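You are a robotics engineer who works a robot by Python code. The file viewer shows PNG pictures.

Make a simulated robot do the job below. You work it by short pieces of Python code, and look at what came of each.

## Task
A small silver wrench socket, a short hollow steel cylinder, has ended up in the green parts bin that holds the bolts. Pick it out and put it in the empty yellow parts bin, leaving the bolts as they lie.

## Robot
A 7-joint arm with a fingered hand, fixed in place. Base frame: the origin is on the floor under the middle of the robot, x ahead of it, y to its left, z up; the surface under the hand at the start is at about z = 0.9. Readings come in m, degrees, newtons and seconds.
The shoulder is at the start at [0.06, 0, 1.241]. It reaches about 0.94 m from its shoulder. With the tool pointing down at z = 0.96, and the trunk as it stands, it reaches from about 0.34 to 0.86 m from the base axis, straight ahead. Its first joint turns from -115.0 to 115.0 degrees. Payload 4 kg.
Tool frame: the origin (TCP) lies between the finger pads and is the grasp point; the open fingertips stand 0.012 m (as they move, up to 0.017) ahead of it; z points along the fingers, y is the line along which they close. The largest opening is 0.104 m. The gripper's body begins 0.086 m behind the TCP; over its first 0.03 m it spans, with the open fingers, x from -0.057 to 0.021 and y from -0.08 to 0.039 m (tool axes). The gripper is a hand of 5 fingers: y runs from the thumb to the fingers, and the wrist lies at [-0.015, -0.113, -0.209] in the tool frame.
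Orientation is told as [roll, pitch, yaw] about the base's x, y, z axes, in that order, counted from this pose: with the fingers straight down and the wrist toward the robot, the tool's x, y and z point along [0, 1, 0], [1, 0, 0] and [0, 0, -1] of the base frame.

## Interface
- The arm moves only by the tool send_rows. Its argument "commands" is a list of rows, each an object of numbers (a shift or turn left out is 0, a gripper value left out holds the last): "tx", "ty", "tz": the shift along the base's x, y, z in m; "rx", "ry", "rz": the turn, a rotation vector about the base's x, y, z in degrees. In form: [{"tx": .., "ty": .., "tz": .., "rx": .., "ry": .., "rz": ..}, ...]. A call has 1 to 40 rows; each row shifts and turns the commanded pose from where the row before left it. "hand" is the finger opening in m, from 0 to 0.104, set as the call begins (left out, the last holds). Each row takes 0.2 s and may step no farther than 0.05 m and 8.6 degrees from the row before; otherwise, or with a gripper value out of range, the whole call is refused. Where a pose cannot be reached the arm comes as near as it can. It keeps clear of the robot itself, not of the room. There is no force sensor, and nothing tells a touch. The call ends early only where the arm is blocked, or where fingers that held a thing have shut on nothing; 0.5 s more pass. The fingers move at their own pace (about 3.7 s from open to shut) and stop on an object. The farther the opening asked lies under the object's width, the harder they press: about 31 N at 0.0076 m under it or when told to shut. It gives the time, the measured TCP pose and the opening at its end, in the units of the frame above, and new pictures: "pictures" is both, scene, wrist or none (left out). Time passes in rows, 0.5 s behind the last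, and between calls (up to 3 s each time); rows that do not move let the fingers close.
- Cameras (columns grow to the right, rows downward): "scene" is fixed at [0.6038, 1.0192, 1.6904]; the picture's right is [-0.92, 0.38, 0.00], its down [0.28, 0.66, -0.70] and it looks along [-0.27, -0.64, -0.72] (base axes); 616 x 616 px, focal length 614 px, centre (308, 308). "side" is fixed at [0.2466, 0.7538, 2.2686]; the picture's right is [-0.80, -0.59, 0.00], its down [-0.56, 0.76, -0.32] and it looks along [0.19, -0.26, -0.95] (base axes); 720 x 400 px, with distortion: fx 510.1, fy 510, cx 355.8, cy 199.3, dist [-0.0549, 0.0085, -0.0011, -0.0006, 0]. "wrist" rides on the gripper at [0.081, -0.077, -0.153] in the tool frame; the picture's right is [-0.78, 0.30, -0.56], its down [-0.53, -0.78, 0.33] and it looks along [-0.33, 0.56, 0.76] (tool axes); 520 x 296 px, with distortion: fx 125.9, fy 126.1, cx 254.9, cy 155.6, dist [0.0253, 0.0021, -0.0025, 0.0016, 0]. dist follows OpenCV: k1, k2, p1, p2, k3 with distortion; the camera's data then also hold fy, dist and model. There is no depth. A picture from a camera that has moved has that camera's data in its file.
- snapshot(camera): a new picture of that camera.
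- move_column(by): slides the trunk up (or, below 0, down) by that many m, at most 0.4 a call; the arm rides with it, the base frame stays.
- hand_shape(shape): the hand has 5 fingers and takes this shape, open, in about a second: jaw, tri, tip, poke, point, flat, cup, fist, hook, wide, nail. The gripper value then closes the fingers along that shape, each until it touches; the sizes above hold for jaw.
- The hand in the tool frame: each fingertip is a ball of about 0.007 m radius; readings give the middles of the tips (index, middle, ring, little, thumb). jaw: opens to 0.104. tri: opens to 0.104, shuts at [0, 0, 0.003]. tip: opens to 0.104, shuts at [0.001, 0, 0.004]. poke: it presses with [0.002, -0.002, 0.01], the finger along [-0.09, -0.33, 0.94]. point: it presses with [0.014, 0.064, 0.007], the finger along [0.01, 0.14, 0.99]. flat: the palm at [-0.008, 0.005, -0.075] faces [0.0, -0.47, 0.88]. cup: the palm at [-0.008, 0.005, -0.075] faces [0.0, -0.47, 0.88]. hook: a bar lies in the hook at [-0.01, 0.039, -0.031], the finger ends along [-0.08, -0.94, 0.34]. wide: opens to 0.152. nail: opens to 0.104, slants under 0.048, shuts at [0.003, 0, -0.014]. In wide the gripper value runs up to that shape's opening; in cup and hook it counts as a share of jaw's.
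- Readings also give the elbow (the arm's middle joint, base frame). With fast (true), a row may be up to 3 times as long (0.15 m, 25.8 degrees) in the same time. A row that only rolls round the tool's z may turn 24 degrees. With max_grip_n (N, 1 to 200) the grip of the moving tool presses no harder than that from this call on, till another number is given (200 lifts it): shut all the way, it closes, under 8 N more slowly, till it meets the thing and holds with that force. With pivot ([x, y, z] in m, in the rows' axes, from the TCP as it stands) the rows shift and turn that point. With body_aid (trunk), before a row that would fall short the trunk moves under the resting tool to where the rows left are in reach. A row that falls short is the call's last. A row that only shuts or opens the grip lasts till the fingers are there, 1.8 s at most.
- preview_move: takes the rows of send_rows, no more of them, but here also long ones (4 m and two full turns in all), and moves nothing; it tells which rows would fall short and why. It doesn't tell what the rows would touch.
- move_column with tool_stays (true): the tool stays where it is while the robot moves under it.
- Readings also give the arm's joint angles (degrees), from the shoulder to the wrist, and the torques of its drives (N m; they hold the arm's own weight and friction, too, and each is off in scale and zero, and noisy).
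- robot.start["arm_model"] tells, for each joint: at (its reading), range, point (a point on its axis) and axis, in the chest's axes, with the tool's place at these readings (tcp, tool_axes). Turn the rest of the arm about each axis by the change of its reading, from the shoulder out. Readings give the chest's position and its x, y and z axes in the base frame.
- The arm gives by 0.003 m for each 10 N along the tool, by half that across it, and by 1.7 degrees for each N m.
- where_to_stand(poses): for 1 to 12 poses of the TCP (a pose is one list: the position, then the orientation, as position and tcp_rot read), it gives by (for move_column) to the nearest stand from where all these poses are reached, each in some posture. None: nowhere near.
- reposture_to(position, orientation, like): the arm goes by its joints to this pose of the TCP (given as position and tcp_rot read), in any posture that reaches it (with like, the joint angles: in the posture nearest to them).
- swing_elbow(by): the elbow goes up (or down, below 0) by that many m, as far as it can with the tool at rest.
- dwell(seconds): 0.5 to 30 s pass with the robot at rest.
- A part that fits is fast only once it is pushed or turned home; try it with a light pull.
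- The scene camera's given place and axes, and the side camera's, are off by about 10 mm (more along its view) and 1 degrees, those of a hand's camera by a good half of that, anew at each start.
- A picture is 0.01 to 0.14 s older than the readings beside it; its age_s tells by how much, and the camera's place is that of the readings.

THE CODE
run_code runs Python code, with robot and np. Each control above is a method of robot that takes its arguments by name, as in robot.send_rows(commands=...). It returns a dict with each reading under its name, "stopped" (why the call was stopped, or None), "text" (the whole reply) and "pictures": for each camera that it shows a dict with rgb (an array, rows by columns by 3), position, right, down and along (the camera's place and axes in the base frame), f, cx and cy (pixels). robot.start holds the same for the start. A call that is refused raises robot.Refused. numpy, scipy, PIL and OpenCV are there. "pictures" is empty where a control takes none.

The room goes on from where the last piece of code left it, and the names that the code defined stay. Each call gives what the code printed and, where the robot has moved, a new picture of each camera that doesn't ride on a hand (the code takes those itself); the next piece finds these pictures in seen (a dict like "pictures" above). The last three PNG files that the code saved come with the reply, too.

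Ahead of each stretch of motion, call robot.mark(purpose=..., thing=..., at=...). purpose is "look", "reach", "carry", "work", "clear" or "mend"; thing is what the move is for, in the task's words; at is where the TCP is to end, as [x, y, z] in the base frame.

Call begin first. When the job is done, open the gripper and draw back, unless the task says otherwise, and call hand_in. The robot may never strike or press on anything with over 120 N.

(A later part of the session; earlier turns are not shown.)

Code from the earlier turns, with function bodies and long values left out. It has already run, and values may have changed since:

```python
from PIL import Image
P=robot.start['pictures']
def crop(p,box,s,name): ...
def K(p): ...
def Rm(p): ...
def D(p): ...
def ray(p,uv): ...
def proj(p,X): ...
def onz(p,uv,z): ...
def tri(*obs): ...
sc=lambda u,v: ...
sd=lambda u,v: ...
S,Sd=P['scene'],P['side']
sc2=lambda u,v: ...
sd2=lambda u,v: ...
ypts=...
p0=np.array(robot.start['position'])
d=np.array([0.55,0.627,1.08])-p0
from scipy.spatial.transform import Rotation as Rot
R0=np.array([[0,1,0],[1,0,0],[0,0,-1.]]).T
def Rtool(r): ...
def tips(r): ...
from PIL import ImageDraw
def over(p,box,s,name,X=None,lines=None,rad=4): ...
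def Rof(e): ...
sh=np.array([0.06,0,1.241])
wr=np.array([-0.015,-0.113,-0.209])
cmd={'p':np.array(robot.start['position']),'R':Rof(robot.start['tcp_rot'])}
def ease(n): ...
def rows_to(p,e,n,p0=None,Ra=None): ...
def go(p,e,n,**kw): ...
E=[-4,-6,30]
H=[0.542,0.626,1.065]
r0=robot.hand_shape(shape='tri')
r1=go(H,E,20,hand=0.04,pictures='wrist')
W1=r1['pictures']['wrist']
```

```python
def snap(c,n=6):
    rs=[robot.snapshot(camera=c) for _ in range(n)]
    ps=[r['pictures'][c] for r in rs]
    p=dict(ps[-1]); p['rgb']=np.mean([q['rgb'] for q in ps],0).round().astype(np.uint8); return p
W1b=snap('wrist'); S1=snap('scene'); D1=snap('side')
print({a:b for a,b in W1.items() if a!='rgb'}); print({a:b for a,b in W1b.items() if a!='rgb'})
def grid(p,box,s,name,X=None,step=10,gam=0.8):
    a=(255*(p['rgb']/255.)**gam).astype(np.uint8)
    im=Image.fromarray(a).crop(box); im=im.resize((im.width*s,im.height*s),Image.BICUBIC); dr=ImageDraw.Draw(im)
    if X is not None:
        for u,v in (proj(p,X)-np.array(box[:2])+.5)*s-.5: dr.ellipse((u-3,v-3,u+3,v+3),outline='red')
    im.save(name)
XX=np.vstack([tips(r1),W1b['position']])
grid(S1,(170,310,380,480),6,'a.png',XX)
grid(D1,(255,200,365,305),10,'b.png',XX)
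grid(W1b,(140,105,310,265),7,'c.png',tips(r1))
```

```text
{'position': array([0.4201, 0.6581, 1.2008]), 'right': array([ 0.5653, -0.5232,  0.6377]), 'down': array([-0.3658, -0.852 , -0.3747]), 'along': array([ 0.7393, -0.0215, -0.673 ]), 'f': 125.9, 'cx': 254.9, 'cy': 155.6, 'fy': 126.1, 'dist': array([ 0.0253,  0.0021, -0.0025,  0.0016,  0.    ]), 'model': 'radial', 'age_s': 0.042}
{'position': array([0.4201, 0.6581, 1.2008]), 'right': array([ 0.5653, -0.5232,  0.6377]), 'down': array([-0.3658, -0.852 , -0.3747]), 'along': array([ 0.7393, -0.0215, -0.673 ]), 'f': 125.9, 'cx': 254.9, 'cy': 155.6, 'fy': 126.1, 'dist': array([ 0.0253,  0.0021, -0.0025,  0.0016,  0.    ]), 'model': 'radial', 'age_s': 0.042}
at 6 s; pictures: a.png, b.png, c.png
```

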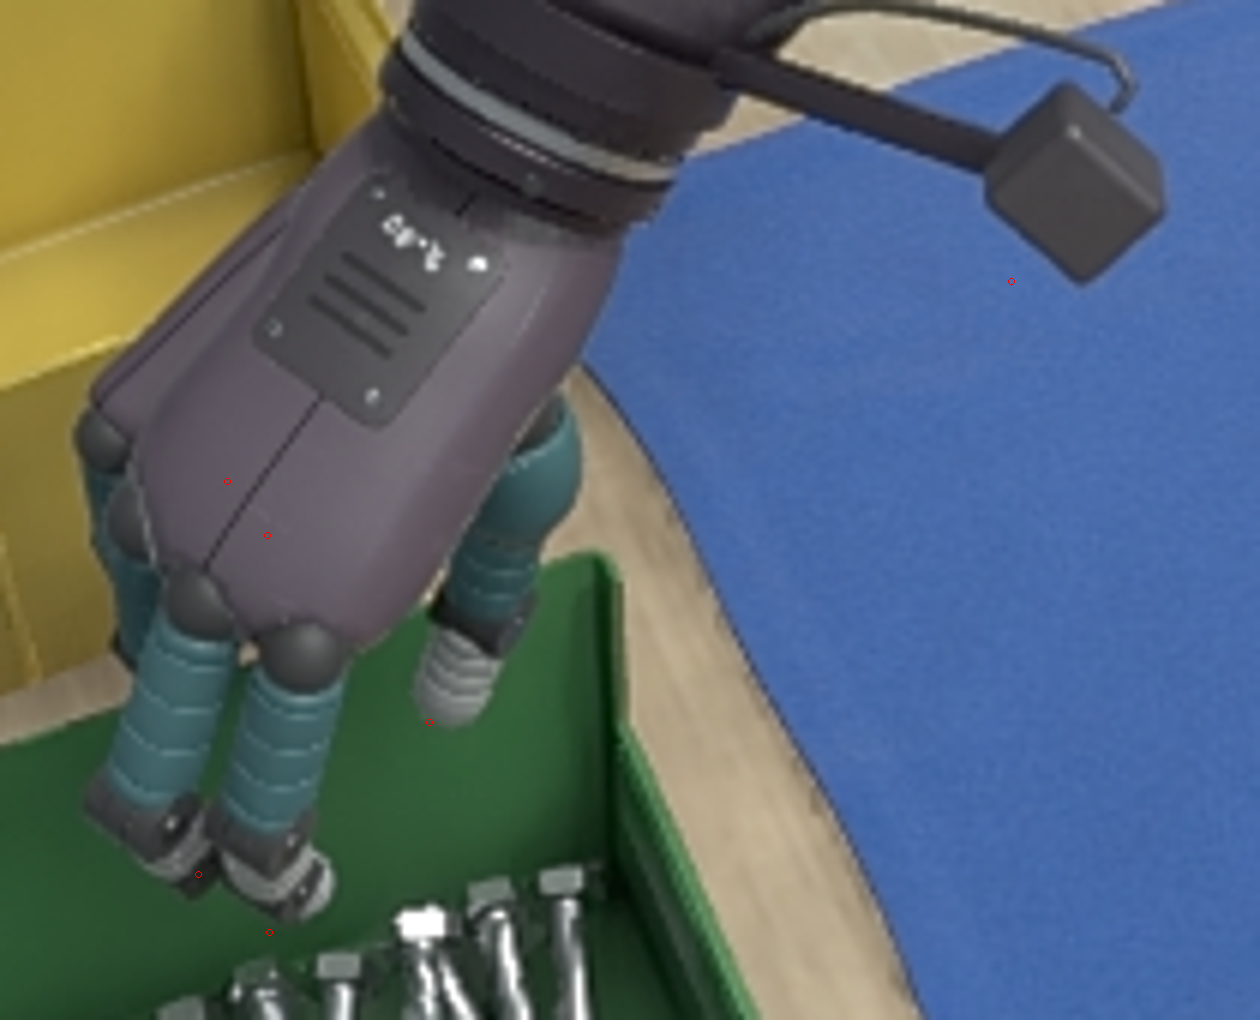

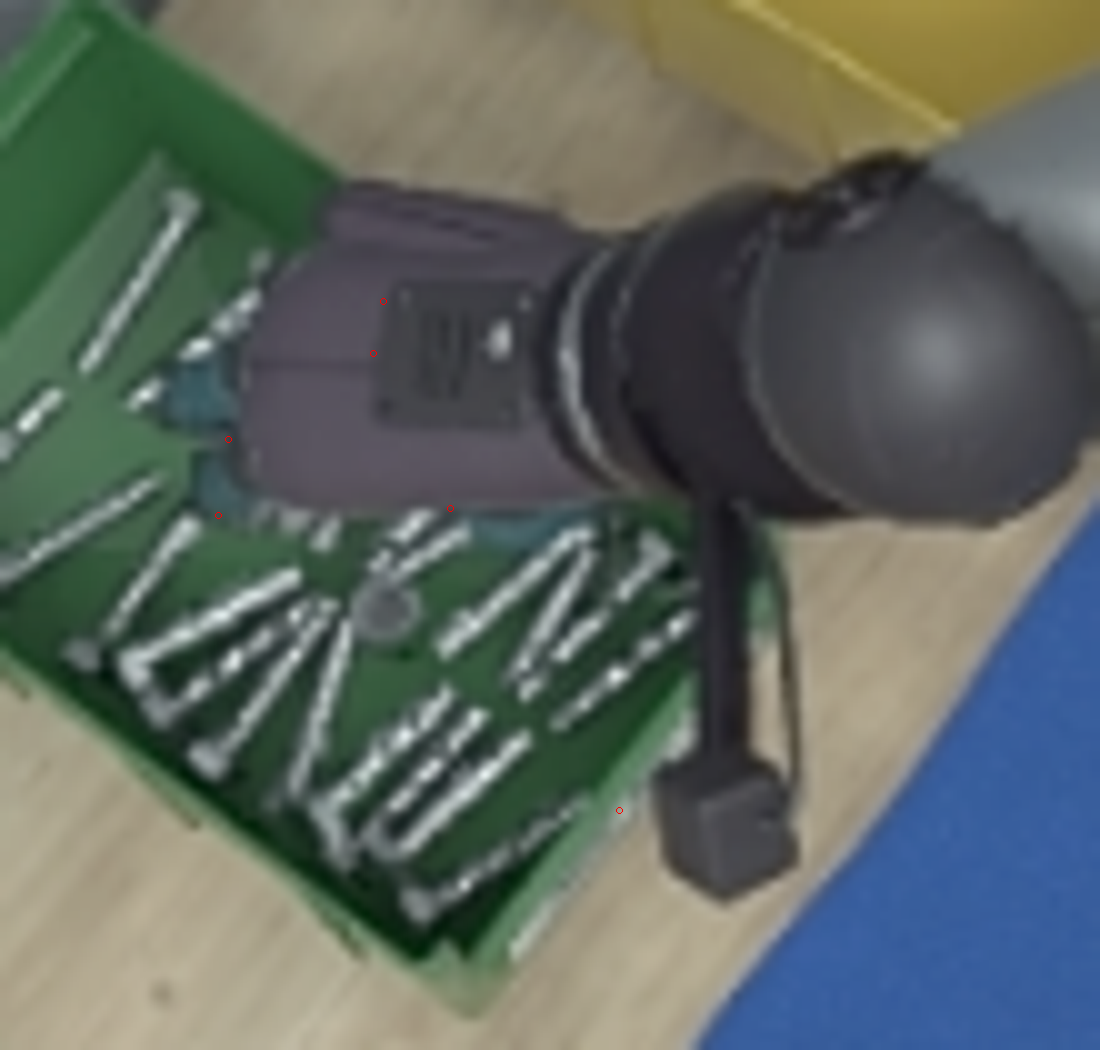

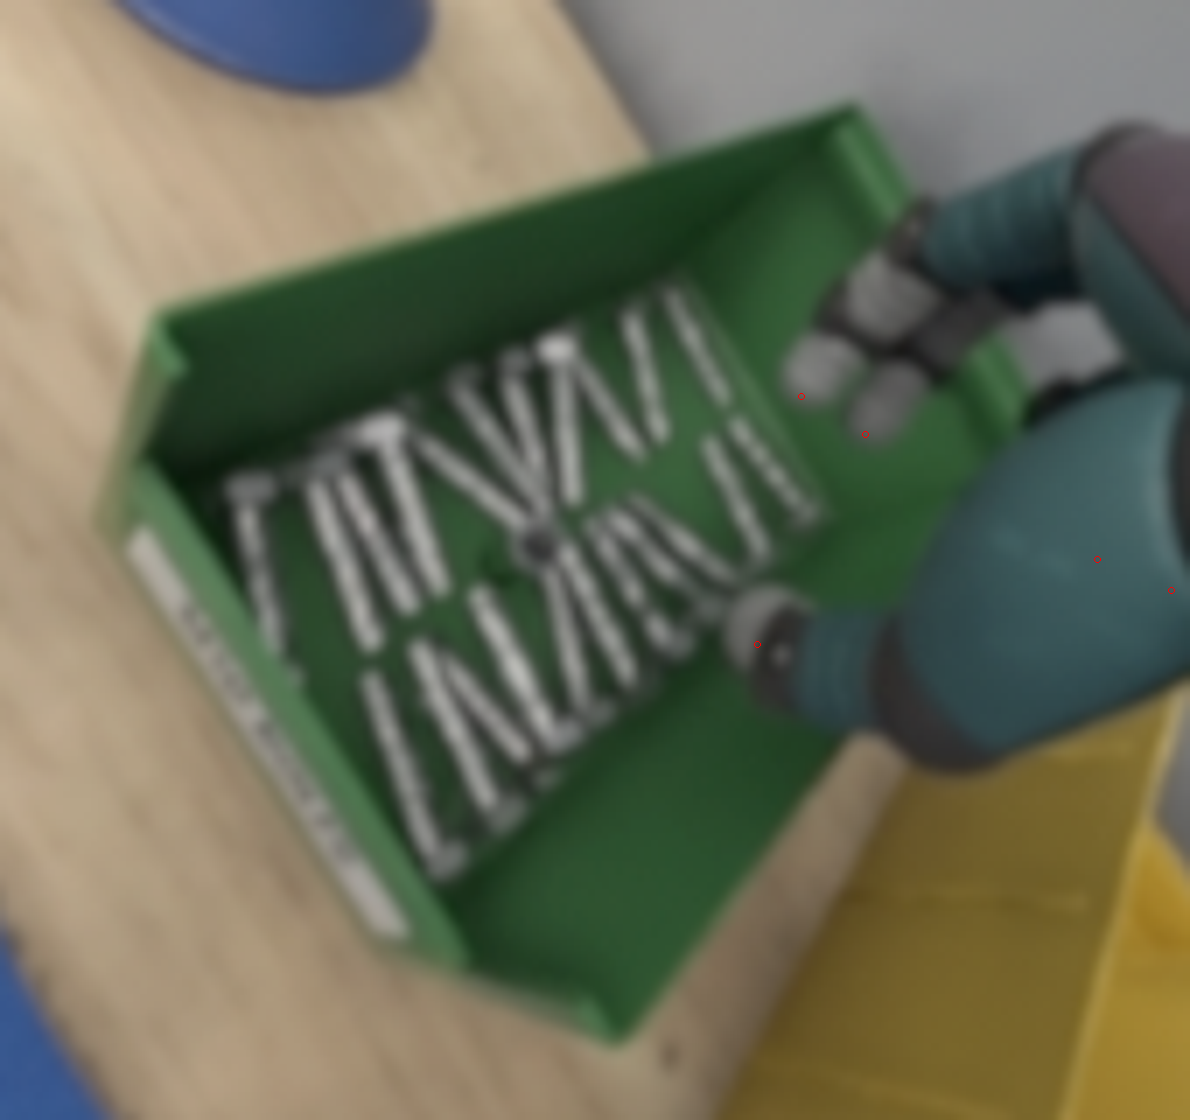

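```python
from scipy.optimize import least_squares
def cr(x0,y0,s): return lambda u,v:(x0+(u+.5)/s-.5,y0+(v+.5)/s-.5)
s0=cr(485,80,8); w0=cr(200,110,7); w0b=cr(140,0,5); d0=cr(495,270,8); d0b=cr(520,90,4)
s1=cr(170,310,6); d1=cr(255,200,10); w1=cr(140,105,7); w1a=cr(130,40,5); sz=cr(205,475,18)
poses={0:robot.start,1:r1}; Wn={0:P['wrist'],1:W1b}
def tool2w(k,x): return np.array(poses[k]['position'])+Rtool(poses[k])@np.array(x)
known=[('S',tips(robot.start)[4],s0(805,557),.7),('S',tips(robot.start)[0],s0(262,725),.7),
(0,tips(robot.start)[4],w0(286,782),.8),(0,tips(robot.start)[1],w0(495,279),.8),(0,tips(robot.start)[2],w0(552,305),.8),
('S',tips(r1)[4],s1(449,691),.6),('S',tips(r1)[0],s1(299,880),.9),
(1,tips(r1)[0],w1(811,378),.5),(1,tips(r1)[1],w1(876,415),.5),(1,tips(r1)[4],w1(762,627),.7),
('S',tool2w(1,wr),(297,255),2),('D',tool2w(1,wr),d1(925,350),1),('D',tool2w(0,wr),d0b(500,1025),1),
('S',np.array(r1['elbow']),(328,35),3),('D',np.array(r1['elbow']),(507,155),2)]
handp={'A':[(1,'S',s1(377,192)),(1,'D',d1(522,297)),(0,'D',d0(676,355))],
'B':[(1,'S',s1(478,263)),(1,'D',d1(506,410)),(0,'D',d0(619,447))],
'C':[(1,'S',s1(372,395)),(1,'D',d1(385,407)),(0,'D',d0(491,377))],
'Dd':[(1,'S',s1(275,328)),(1,'D',d1(405,296)),(0,'D',d0(545,289))]}
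world={'socket':[('S',sz(492,507)),('D',d1(385,607)),(1,w1(538,547))],
'g+x-y':[('S',sc(60,350)),('D',sd(385,113)),(0,w0b(580,331))],
'g+x+y':[('S',sc(166,900)),('D',sd(93,465)),(0,w0b(469,217)),(1,w1(855,103))],
'g-x-y':[('S',sc(928,62)),('D',sd(945,520)),(1,w1(620,1045))],
'g-x+y':[('S',sc(1130,525)),(1,w1(158,318))],
'gfloor':[('S',sc(192,575)),('D',sd(447,242)),(1,w1(835,528))],
'b1tip':[('S',sc(320,738)),('D',d1(88,370)),(1,w1(740,424))],
'b1btip':[('S',sc(325,770)),('D',d1(57,394)),(1,w1(725,402))],
'b2tip':[('S',sc(388,715)),('D',d1(135,403)),(1,w1(712,440))],
'bNtip':[('S',sc(912,517)),('D',d1(557,724)),(1,w1(370,676))],
'bNhead':[('S',sc(893,335)),('D',sd(882,595)),(1,w1(443,860))],
'bMtip':[('S',sc(790,570)),('D',d1(442,653)),(1,w1(478,590))],
'bPtip':[('S',sc(908,541)),('D',d1(525,738)),(1,w1(374,649))],
'cloth1':[('S',(252,346)),('D',(388,209)),(0,w0b(594,660))],
'cloth2':[('S',(411,291)),('D',(486,271)),(0,w0b(504,930))],
'cloth3':[('S',(523,423)),('D',(425,376)),(0,w0b(91,736))],
'cloth4':[('S',(336,505)),('D',(324,305)),(0,w0b(324,467))],
'table1':[('S',(428,249)),('D',(533,264))],
'table2':[('S',sc2(63,402)),('D',sd2(458,63))],
'y+x-y':[('S',sc2(60,302)),('D',sd2(347,103)),(0,w0b(733,482)),(1,w1a(1052,1015))],
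'y-x-y':[('S',sc2(783,60)),('D',sd2(925,435)),(0,w0b(711,610))],
'y-x+y':[('S',sc2(953,370)),('D',sd2(692,797)),(0,w0b(598,520))],
'y+x+y':[('S',sc2(168,660)),('D',sd2(103,440)),(0,w0b(640,400))],
'yfloor':[('S',sc2(178,548)),('D',sd2(381,266))]}
def adj(p,x,Rt=None):
    q=dict(p); t=x[:3]; rv=x[3:6]
    if Rt is not None: t=Rt@t; rv=Rt@rv
    M=Rot.from_rotvec(rv).as_matrix(); q['position']=p['position']+t
    for k in('right','down','along'): q[k]=M@p[k]
    return q
def cams(x):
    c={'S':adj(S,x[:6]),'D':adj(Sd,x[6:12])}
    for k in Wn: c[k]=adj(Wn[k],x[12:18],Rtool(poses[k]))
    return c
def BA(verbose=True):
    wk=list(world); hk=list(handp); c=cams(np.zeros(18))
    x0=np.r_[np.zeros(18),np.concatenate([tri(*[(c[a],u) for a,u in world[k]])[0] for k in wk]),np.tile([-0.01,-0.02,-0.13],len(hk))]
    def res(x,lab=None):
        c=cams(x); r=[x[:18]/np.r_[[.01]*3,[.012]*3,[.01]*3,[.012]*3,[.005]*3,[.008]*3]]
        X={k:x[18+3*i:21+3*i] for i,k in enumerate(wk+hk)}
        def add(n,e,s):
            r.append(e/s)
            if lab is not None: lab.append((n,e))
        for a,Q,u,s in known: add(('known',a),proj(c[a],Q)[0]-u,s)
        for k in wk:
            for a,u in world[k]: add((k,a),proj(c[a],X[k])[0]-u,.35 if k=='socket' else .6)
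        for k in hk:
            for i,a,u in handp[k]: add((k,i,a),proj(c[a],tool2w(i,X[k]))[0]-u,.5)
        for g in (['cloth1','cloth2','cloth3','cloth4','table1','table2'],['g+x-y','g+x+y','g-x-y','g-x+y','y+x-y','y-x-y','y-x+y','y+x+y']):
            z=np.array([X[k][2] for k in g]); r.append((z-z.mean())/.0015)
        return np.concatenate(r)
    o=least_squares(res,x0,loss='soft_l1',f_scale=1.5,x_scale=0.01); lab=[];res(o.x,lab)
    X={k:o.x[18+3*i:21+3*i] for i,k in enumerate(wk+hk)}
    cov=np.linalg.inv(o.jac.T@o.jac)
    if verbose:
        print(o.x[:18].reshape(3,6),o.cost,'socket sd',np.sqrt(np.diag(cov))[18:21])
        for k in X: print(k,X[k])
        print([(n,np.round(e,1)) for n,e in lab if np.abs(e).max()>1.0])
    return o.x[:18],cams(o.x),X
xc,C,X=BA()
```

```text
[[ 0.0089  0.0164  0.0143 -0.0004  0.0024  0.0024]
 [ 0.0044  0.0006  0.0092  0.0093 -0.0039 -0.0001]
 [-0.0019  0.0009  0.0098 -0.     -0.0087  0.0158]] 41.05863193599558 socket sd [0.0008 0.0008 0.0018]
socket [0.5585 0.6406 0.9314]
g+x-y [0.7033 0.5691 1.024 ]
g+x+y [0.7037 0.7141 1.0227]
g-x-y [0.474  0.5685 1.0242]
g-x+y [0.4755 0.7139 1.0246]
gfloor [0.6966 0.5727 0.9052]
b1tip [0.6731 0.635  0.9115]
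b1btip [0.6736 0.6452 0.9131]
b2tip [0.6553 0.6357 0.912 ]
bNtip [0.5069 0.6357 0.9112]
bNhead [0.4945 0.5855 0.9215]
bMtip [0.5436 0.6389 0.9138]
bPtip [0.5108 0.6425 0.9126]
cloth1 [0.4394 0.3671 0.9058]
cloth2 [0.1223 0.3524 0.9057]
cloth3 [0.1044 0.6731 0.9057]
cloth4 [0.4242 0.685  0.9051]
table1 [0.0304 0.2586 0.9052]
table2 [0.7239 0.258  0.9046]
y+x-y [0.7034 0.3356 1.025 ]
y-x-y [0.4748 0.3172 1.0257]
y-x+y [0.4655 0.4621 1.025 ]
y+x+y [0.6935 0.4783 1.0239]
yfloor [0.6973 0.3378 0.9052]
A [-0.0258 -0.027  -0.1278]
B [-0.0007 -0.0268 -0.1278]
C [-0.0009  0.0005 -0.114 ]
Dd [-0.0258 -0.0004 -0.1118]
[(('known', 0), array([-0.5,  1.7])), (('known', 'S'), array([-0.6,  1.3])), (('known', 'S'), array([-1.1,  0.1])), (('known', 'D'), array([ 0.4, -1.2])), (('known', 'D'), array([-1.3,  0.2])), (('known', 'S'), array([2.7, 2. ])), (('known', 'D'), array([-1.2, -2.7])), (('y+x-y', 1), array([-0.1,  1.6]))]
at 6 s; pictures: none, as the robot has not moved
```

```python
RE=Rof(E).as_matrix()@R0
G=np.array([0.5585,0.6406,0.9250])-RE@np.array([0,0.0012,0.004])
print(G)
A=G+[0,0,0.032]
print(robot.preview_move(commands=rows_to(G,E,8))['text'])
robot.mark(purpose='reach',thing='silver wrench socket',at=A.tolist())
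r2=go(A-[0.002,0,-0.001],E,9,hand=0.032,pictures='wrist')
W2=snap('wrist');S2=snap('scene');D2=snap('side')
poses[2]=r2;Wn[2]=W2
C=cams(xc)
def withrgb(c,p): q=dict(c);q['rgb']=p['rgb'];return q
XX=np.vstack([tips(r2)[[0,1,4]],X['socket']])
grid(withrgb(C['S'],S2),(160,380,330,550),7,'a.png',XX)
grid(withrgb(C['D'],D2),(255,200,365,305),10,'b.png',XX)
grid(C[2],(190,130,300,230),11,'c.png',XX)
```

```text
[0.557  0.64   0.9288]
every row is in reach
fingertips at the last pose, as now bent (base frame): [[0.578, 0.66, 0.928], [0.587, 0.644, 0.929], [0.558, 0.614, 0.985], [0.562, 0.603, 0.992], [0.535, 0.625, 0.924]]
time_s: 8.7
position: [0.5588, 0.6369, 0.9632]
tcp_rot: [-4.0, -6.2, 29.8]
opening: 0.0324
shape: tri
fingertips: [[0.0093, 0.0234, 0.0044], [-0.0088, 0.0235, 0.0048], [-0.0251, -0.0069, -0.0549], [-0.0355, -0.0081, -0.0604], [-0.0004, -0.0238, 0.003]]
joint angles: [-54.3, 85.4, 9.8, 22.8, -46.5, 39.4, 49.0]
joint torques: [-0.19, -29.82, 0.74, -8.11, -0.72, -0.5, 0.04]
elbow: [0.2633, 0.281, 1.2684]
joints allow a turn about the tool's z of: [10.0, -40.0]
trunk travel left (down, up): [-0.821, 0.169]
chest position: [0.0017, 0.0037, 1.2411]
chest axes: [[1.0, 0.0, -0.0015], [0.0, 1.0, -0.0028], [0.0015, 0.0028, 1.0]]
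at 9 s; pictures: scene, side, a.png, b.png, c.png
```

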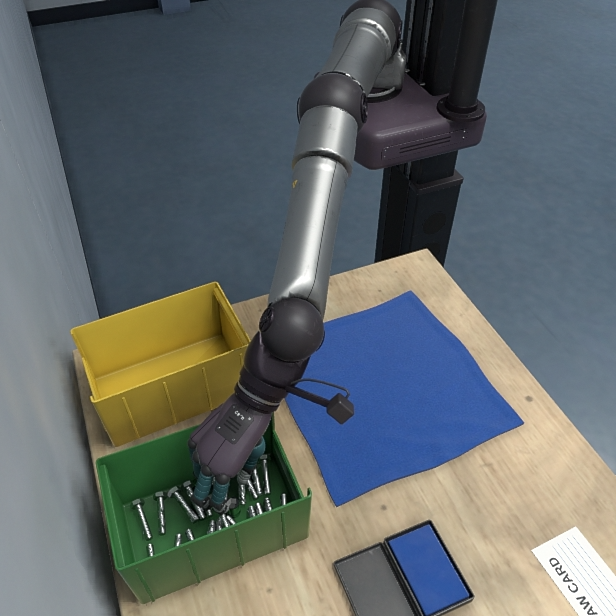

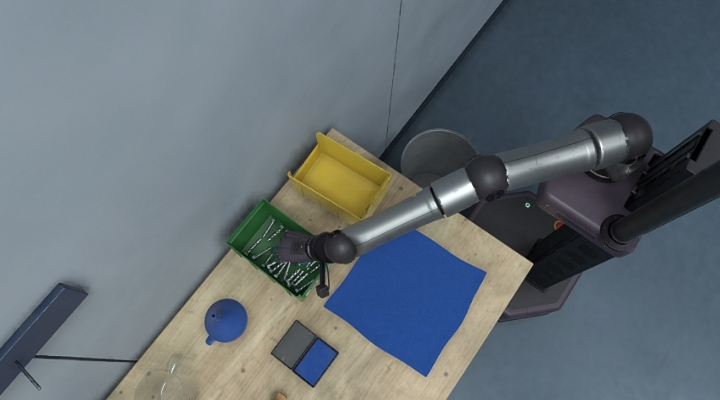

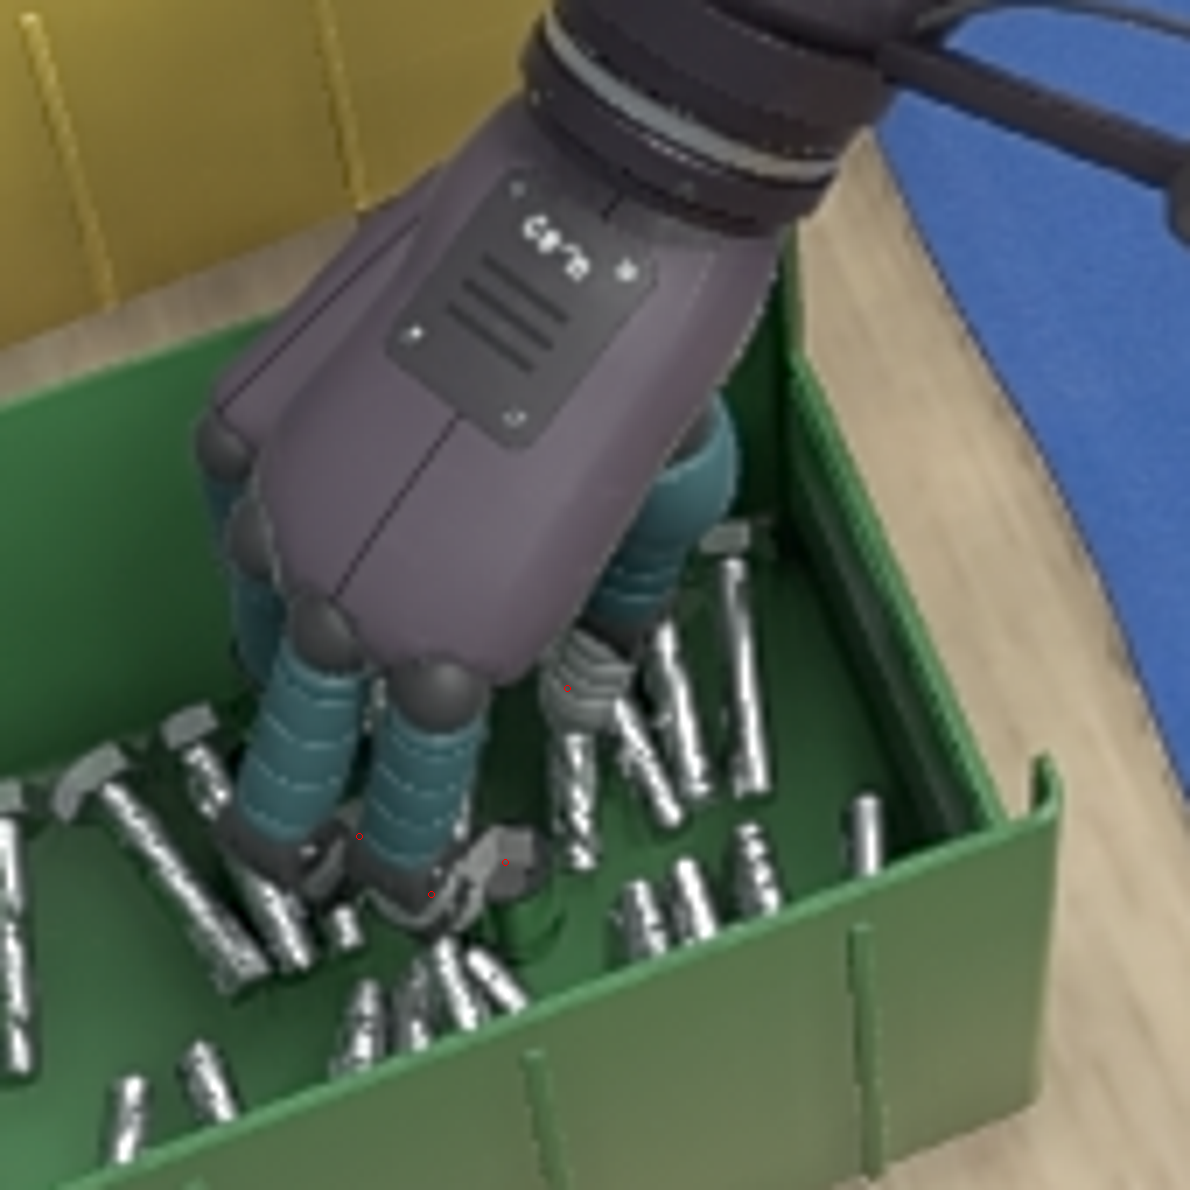

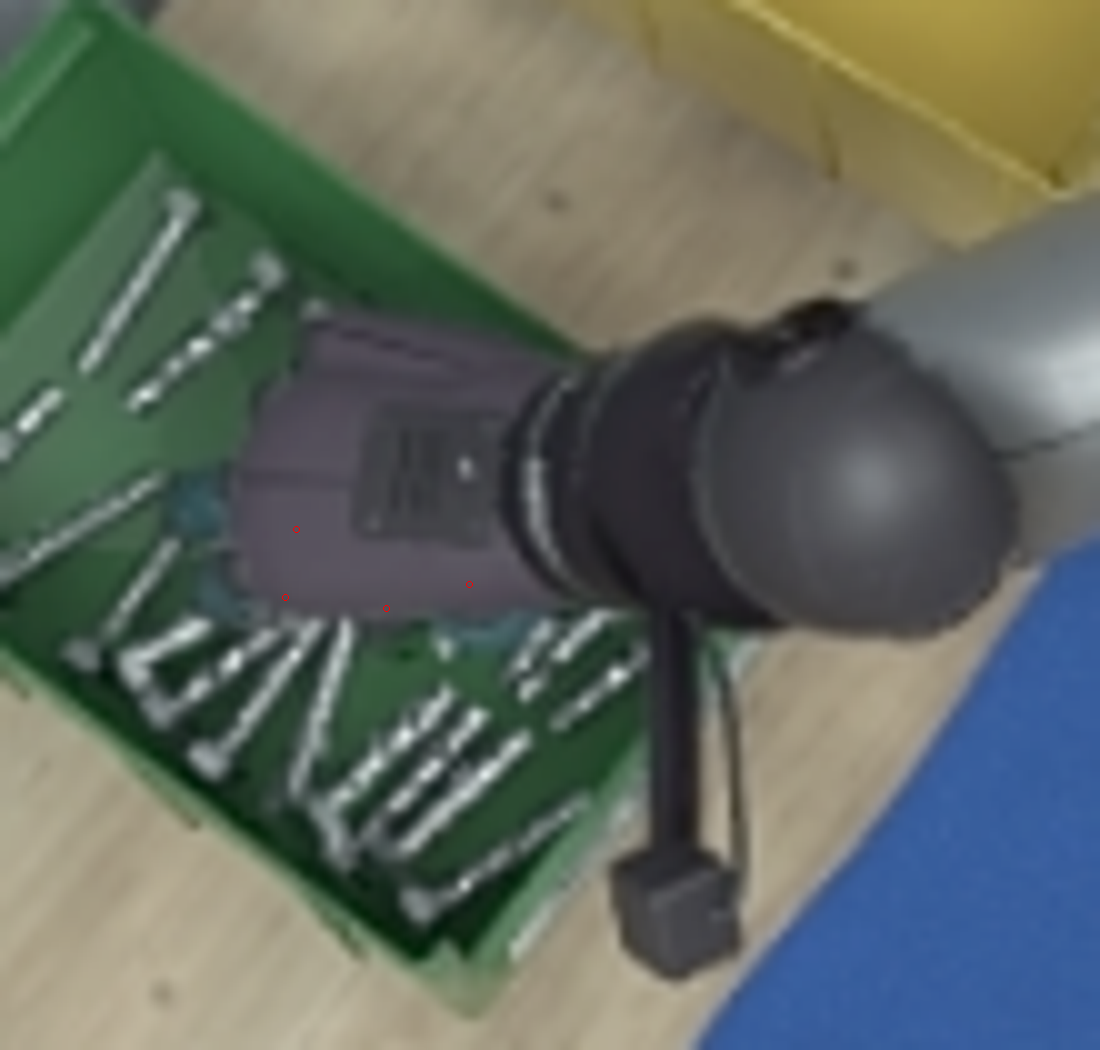

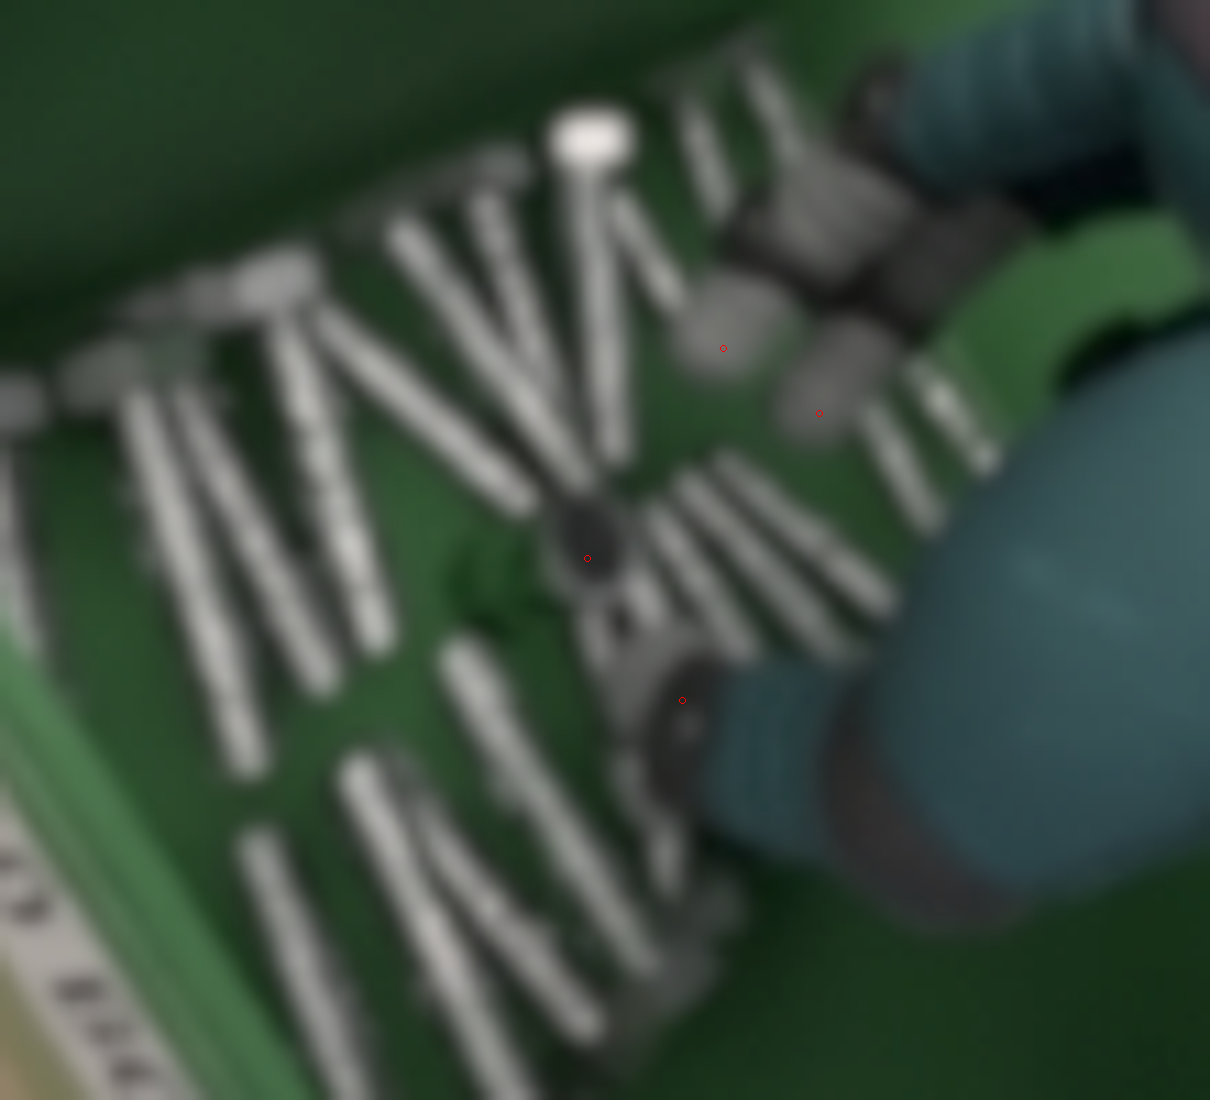

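```python
s2=cr(160,380,7); w2=cr(190,130,11)
# known points given in the tool frame of each pose
T=lambda k,i:np.array(poses[k]['fingertips'][i])
kn=[(0,'S',T(0,4),s0(805,557),.7),(0,'S',T(0,0),s0(262,725),.7),
(0,0,T(0,4),w0(286,782),.8),(0,0,T(0,1),w0(495,279),.8),
(1,'S',T(1,4),s1(449,691),.6),(1,'S',T(1,0),s1(299,880),.9),
(1,1,T(1,0),w1(811,378),.5),(1,1,T(1,1),w1(876,415),.5),(1,1,T(1,4),w1(762,627),.7),
(1,'S',wr,(297,255),2),(1,'D',wr,d1(925,350),1),(0,'D',wr,d0b(500,1025),1),(2,'D',wr,d1(858,478),1),
(2,'S',T(2,4),s2(578,693),.5),
(2,2,T(2,0),w2(718,335),.5),(2,2,T(2,1),w2(819,400),.5),(2,2,T(2,4),w2(666,685),.7)]
handp['A']+=[(2,'S',s2(517,187))];handp['B']+=[(2,'S',s2(626,270))]
handp['C']+=[(2,'S',s2(513,415)),(2,'D',d1(373,522))];handp['Dd']+=[(2,'S',s2(413,334))]
world['socket']+=[(2,w2(588,549))]
world['bNtip']+=[(2,w2(257,835))];world['bMtip']+=[(2,w2(456,648))];world['bPtip']+=[(2,w2(250,773))]
def BA2():
    wk=list(world); hk=list(handp); n=len(poses)
    x0=np.r_[xc,np.zeros(6*n),np.concatenate([X[k] for k in wk+hk])]; o0=18+6*n
    def unpack(x):
        c=cams(x); TP={}
        for k in poses:
            e=x[18+6*k:24+6*k]; M=Rot.from_rotvec(e[3:]).as_matrix(); p=np.array(poses[k]['position'])
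            TP[k]=(p+e[:3],M@Rtool(poses[k]))
            q=dict(c[k]); q['position']=p+e[:3]+M@(q['position']-p)
            for a in('right','down','along'): q[a]=M@q[a]
            c[k]=q
        return c,TP,{k:x[o0+3*i:o0+3+3*i] for i,k in enumerate(wk+hk)}
    def res(x,lab=None):
        c,TP,Y=unpack(x)
        r=[x[:18]/np.r_[[.01]*3,[.012]*3,[.01]*3,[.012]*3,[.005]*3,[.008]*3],x[18:o0]/np.tile([.0015]*3+[.003]*3,n)]
        def add(nm,e,s):
            r.append(e/s)
            if lab is not None: lab.append((nm,e))
        for k,a,q,u,s in kn: add(('kn',k,a),proj(c[a],TP[k][0]+TP[k][1]@q)[0]-u,s)
        for k in wk:
            for a,u in world[k]: add((k,a),proj(c[a],Y[k])[0]-u,.35 if k=='socket' else .6)
        for k in hk:
            for i,a,u in handp[k]: add((k,i,a),proj(c[a],TP[i][0]+TP[i][1]@Y[k])[0]-u,.4)
        for g in (['cloth1','cloth2','cloth3','cloth4','table1','table2'],['g+x-y','g+x+y','g-x-y','g-x+y','y+x-y','y-x-y','y-x+y','y+x+y']):
            z=np.array([Y[k][2] for k in g]); r.append((z-z.mean())/.0015)
        return np.concatenate(r)
    o=least_squares(res,x0,loss='soft_l1',f_scale=1.5,x_scale=0.01); lab=[];res(o.x,lab)
    print(o.x[:o0].reshape(-1,6),o.cost); print([(nm,np.round(e,1)) for nm,e in lab if np.abs(e).max()>0.9])
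    return (o.x,)+unpack(o.x)
x2,C2,TP,Y=BA2()
for k in ('socket','bMtip','bNtip','bPtip','gfloor','yfloor','cloth1','g-x-y','y-x-y','y-x+y','y+x+y','y+x-y'): print(k,Y[k])
print('tcp',TP[2][0],'socket-tcp',Y['socket']-TP[2][0])
def circ(c,r): t=np.linspace(0,2*np.pi,40); return np.array(c)+r*np.c_[np.cos(t),np.sin(t),0*t]
L=[circ(Y['socket'],.0085),circ(Y['socket']-[0,0,.025],.0085)]
def bright(c,p,g=.6): q=dict(c);q['rgb']=(255*(p['rgb']/255.)**g).astype(np.uint8);return q
over(bright(C2['S'],S1),(210,485,255,530),18,'a.png',lines=L)
over(bright(C2[2],W2),(220,150,280,210),16,'b.png',lines=L,X=TP[2][0]+np.array(r2['fingertips'])@TP[2][1].T)
over(bright(C2[2],W2,.8),(100,20,400,296),4,'c.png')
```

```text
[[ 0.0061  0.0156  0.0144  0.0005  0.      0.0054]
 [ 0.0017 -0.0013  0.007   0.0099 -0.0062  0.0021]
 [-0.0038  0.0001  0.0101 -0.0004 -0.007   0.0113]
 [ 0.0011 -0.0012 -0.0009 -0.0002 -0.0001 -0.0015]
 [-0.0001  0.0004  0.0005  0.0021  0.0004 -0.0013]
 [-0.0012  0.0005 -0.0001 -0.0027 -0.0033 -0.0005]] 50.36739579320583
[(('kn', 1, 'S'), array([-0.5,  1.5])), (('kn', 1, 1), array([-0.8, -1.6])), (('kn', 1, 1), array([-0.5, -1.2])), (('kn', 1, 'S'), array([-1., -0.])), (('kn', 1, 'D'), array([ 0. , -1.1])), (('kn', 0, 'D'), array([-1.7,  0.3])), (('kn', 2, 'D'), array([ 0.6, -0.9])), (('kn', 2, 2), array([1. , 0.7])), (('y+x-y', 1), array([0. , 1.7]))]
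socket [0.5587 0.6405 0.9311]
bMtip [0.5438 0.6383 0.9125]
bNtip [0.507  0.6354 0.9103]
bPtip [0.5107 0.6419 0.9108]
gfloor [0.6971 0.5726 0.9047]
yfloor [0.6985 0.3377 0.9047]
cloth1 [0.4405 0.3665 0.9049]
g-x-y [0.4743 0.5677 1.0238]
y-x-y [0.4757 0.3168 1.0251]
y-x+y [0.466  0.4616 1.0245]
y+x+y [0.6939 0.4781 1.0234]
y+x-y [0.7043 0.3355 1.0244]
tcp [0.5576 0.6374 0.9631] socket-tcp [ 0.0011  0.0031 -0.032 ]
at 9 s; pictures: a.png, b.png, c.png
```

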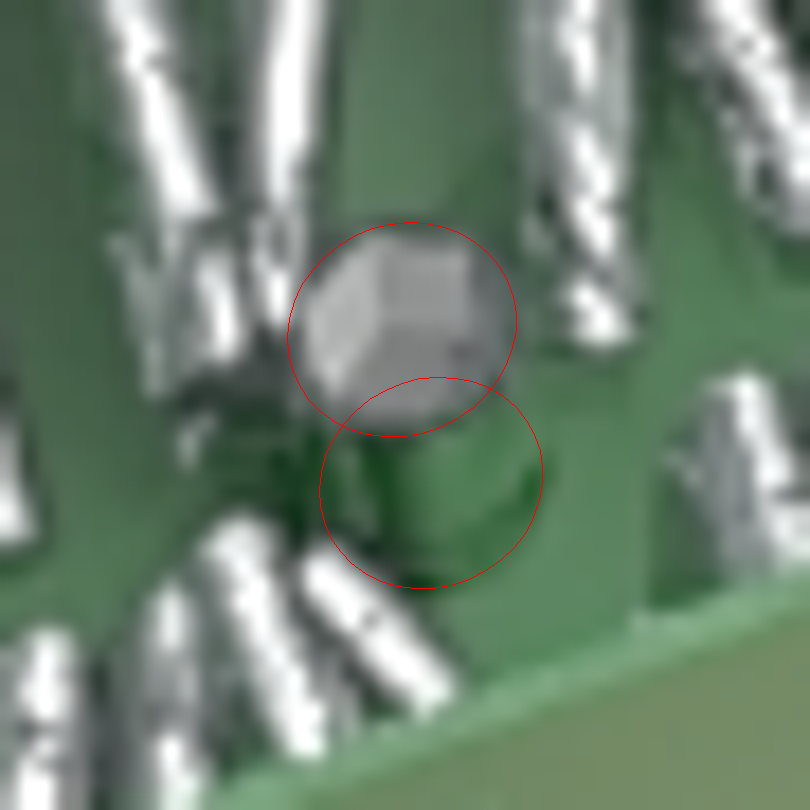

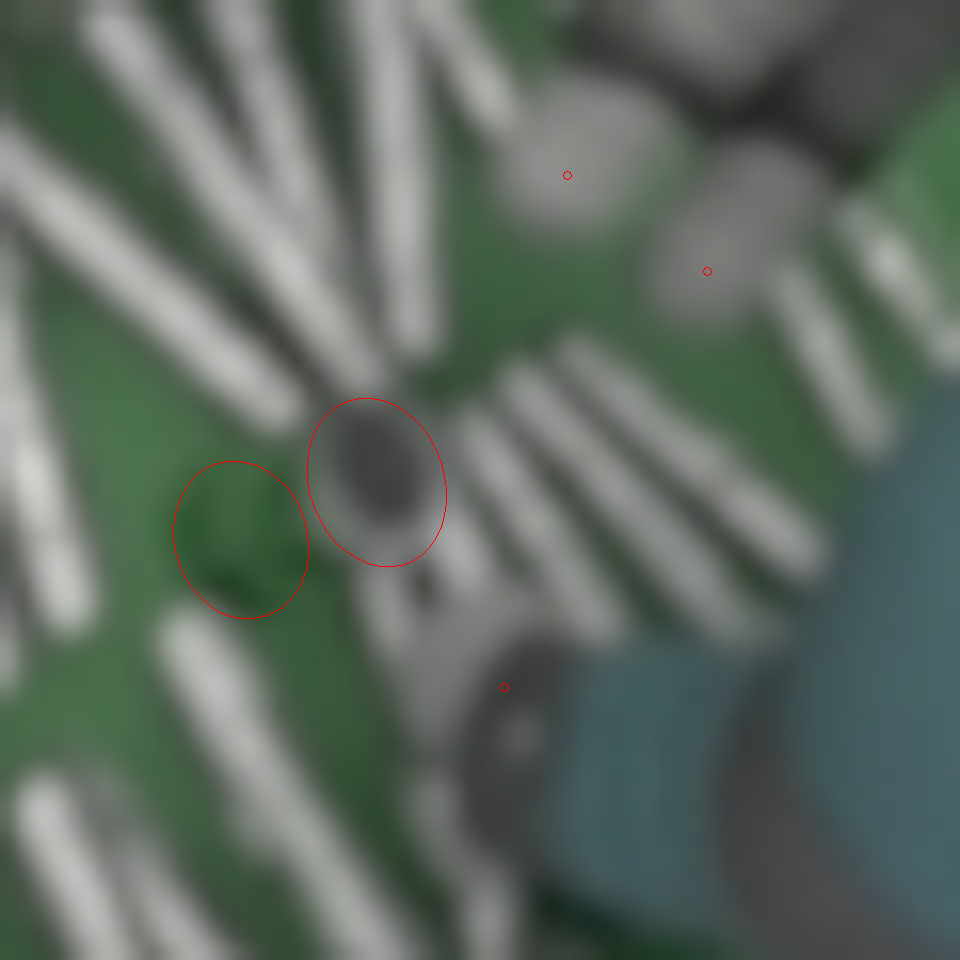

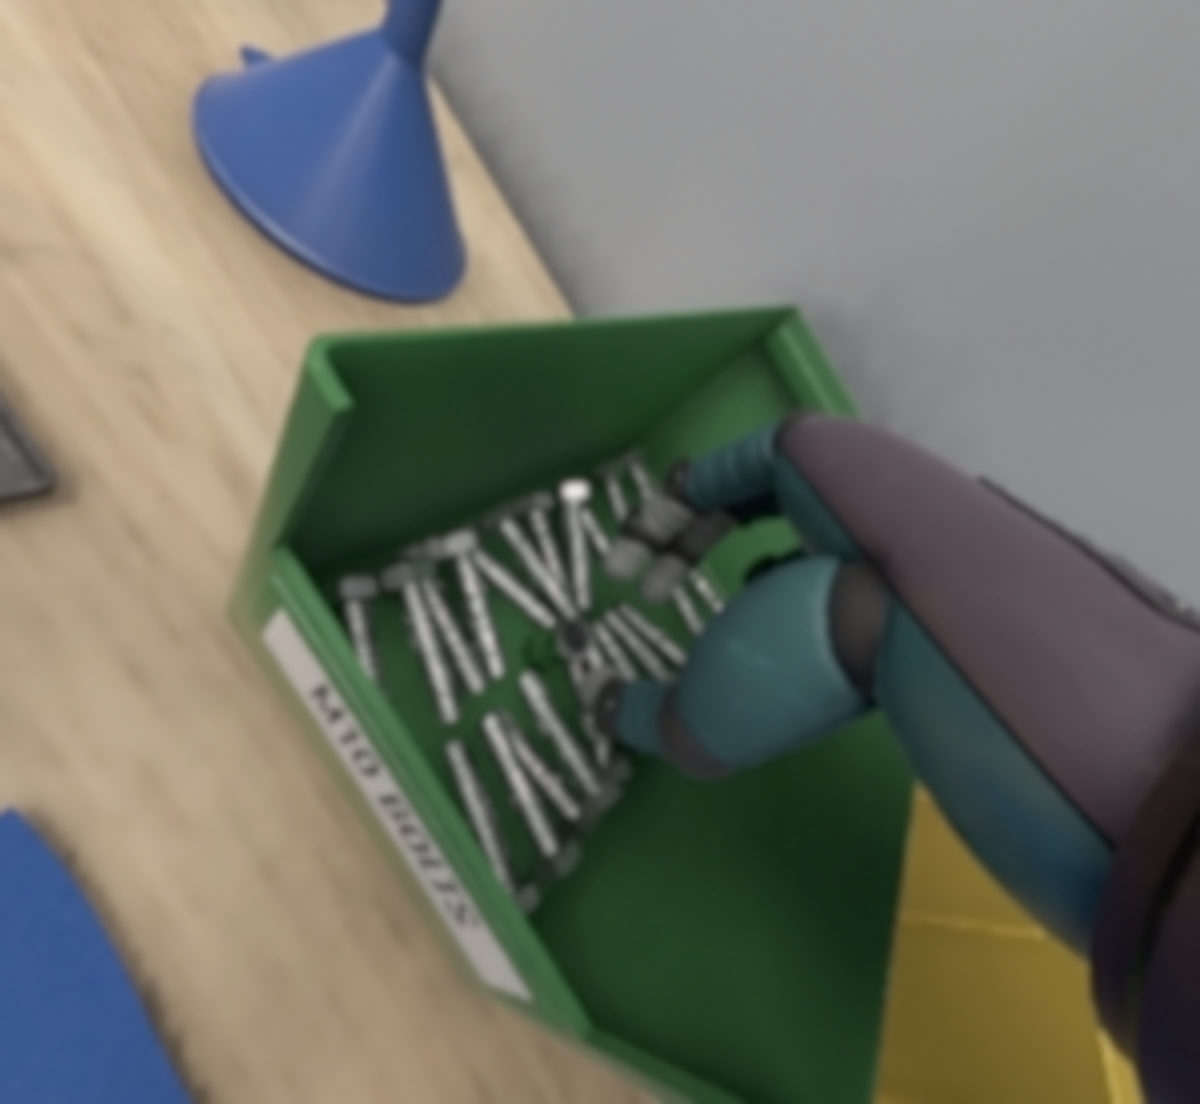

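```python
dG=np.array([-0.0004,0.0025,-0.0335])
robot.mark(purpose='reach',thing='silver wrench socket',at=(np.array(r2['position'])+dG).tolist())
r3=go(cmd['p']+dG,E,6,pictures='wrist')
W3=snap('wrist');S3=snap('scene')
poses[3]=r3;Wn[3]=W3
C=cams(x2)
over(bright(C['S'],S3,.8),(160,380,330,550),7,'a.png',X=tips(r3)[[0,1,4]],lines=L)
over(bright(C[3],W3),(220,140,290,210),14,'b.png',X=tips(r3)[[0,1,4]],lines=L)
over(bright(C[3],W3),(220,140,290,210),14,'c.png')
```

```text
time_s: 10.1
position: [0.5562, 0.641, 0.9317]
tcp_rot: [-4.0, -6.3, 29.8]
opening: 0.0325
shape: tri
fingertips: [[0.0093, 0.0234, 0.0044], [-0.0088, 0.0235, 0.0048], [-0.0251, -0.0069, -0.0549], [-0.0355, -0.0081, -0.0604], [-0.0004, -0.0238, 0.003]]
joint angles: [-55.1, 91.2, 9.9, 16.3, -45.9, 39.7, 48.0]
joint torques: [0.19, -26.96, 0.88, -6.94, -0.57, -0.08, -0.1]
elbow: [0.2623, 0.285, 1.2343]
joints allow a turn about the tool's z of: [0.0, -40.0]
trunk travel left (down, up): [-0.821, 0.169]
chest position: [0.0014, 0.0035, 1.2412]
chest axes: [[1.0, 0.0001, -0.0012], [-0.0001, 1.0, -0.0027], [0.0012, 0.0027, 1.0]]
at 10 s; pictures: scene, side, a.png, b.png, c.png
```

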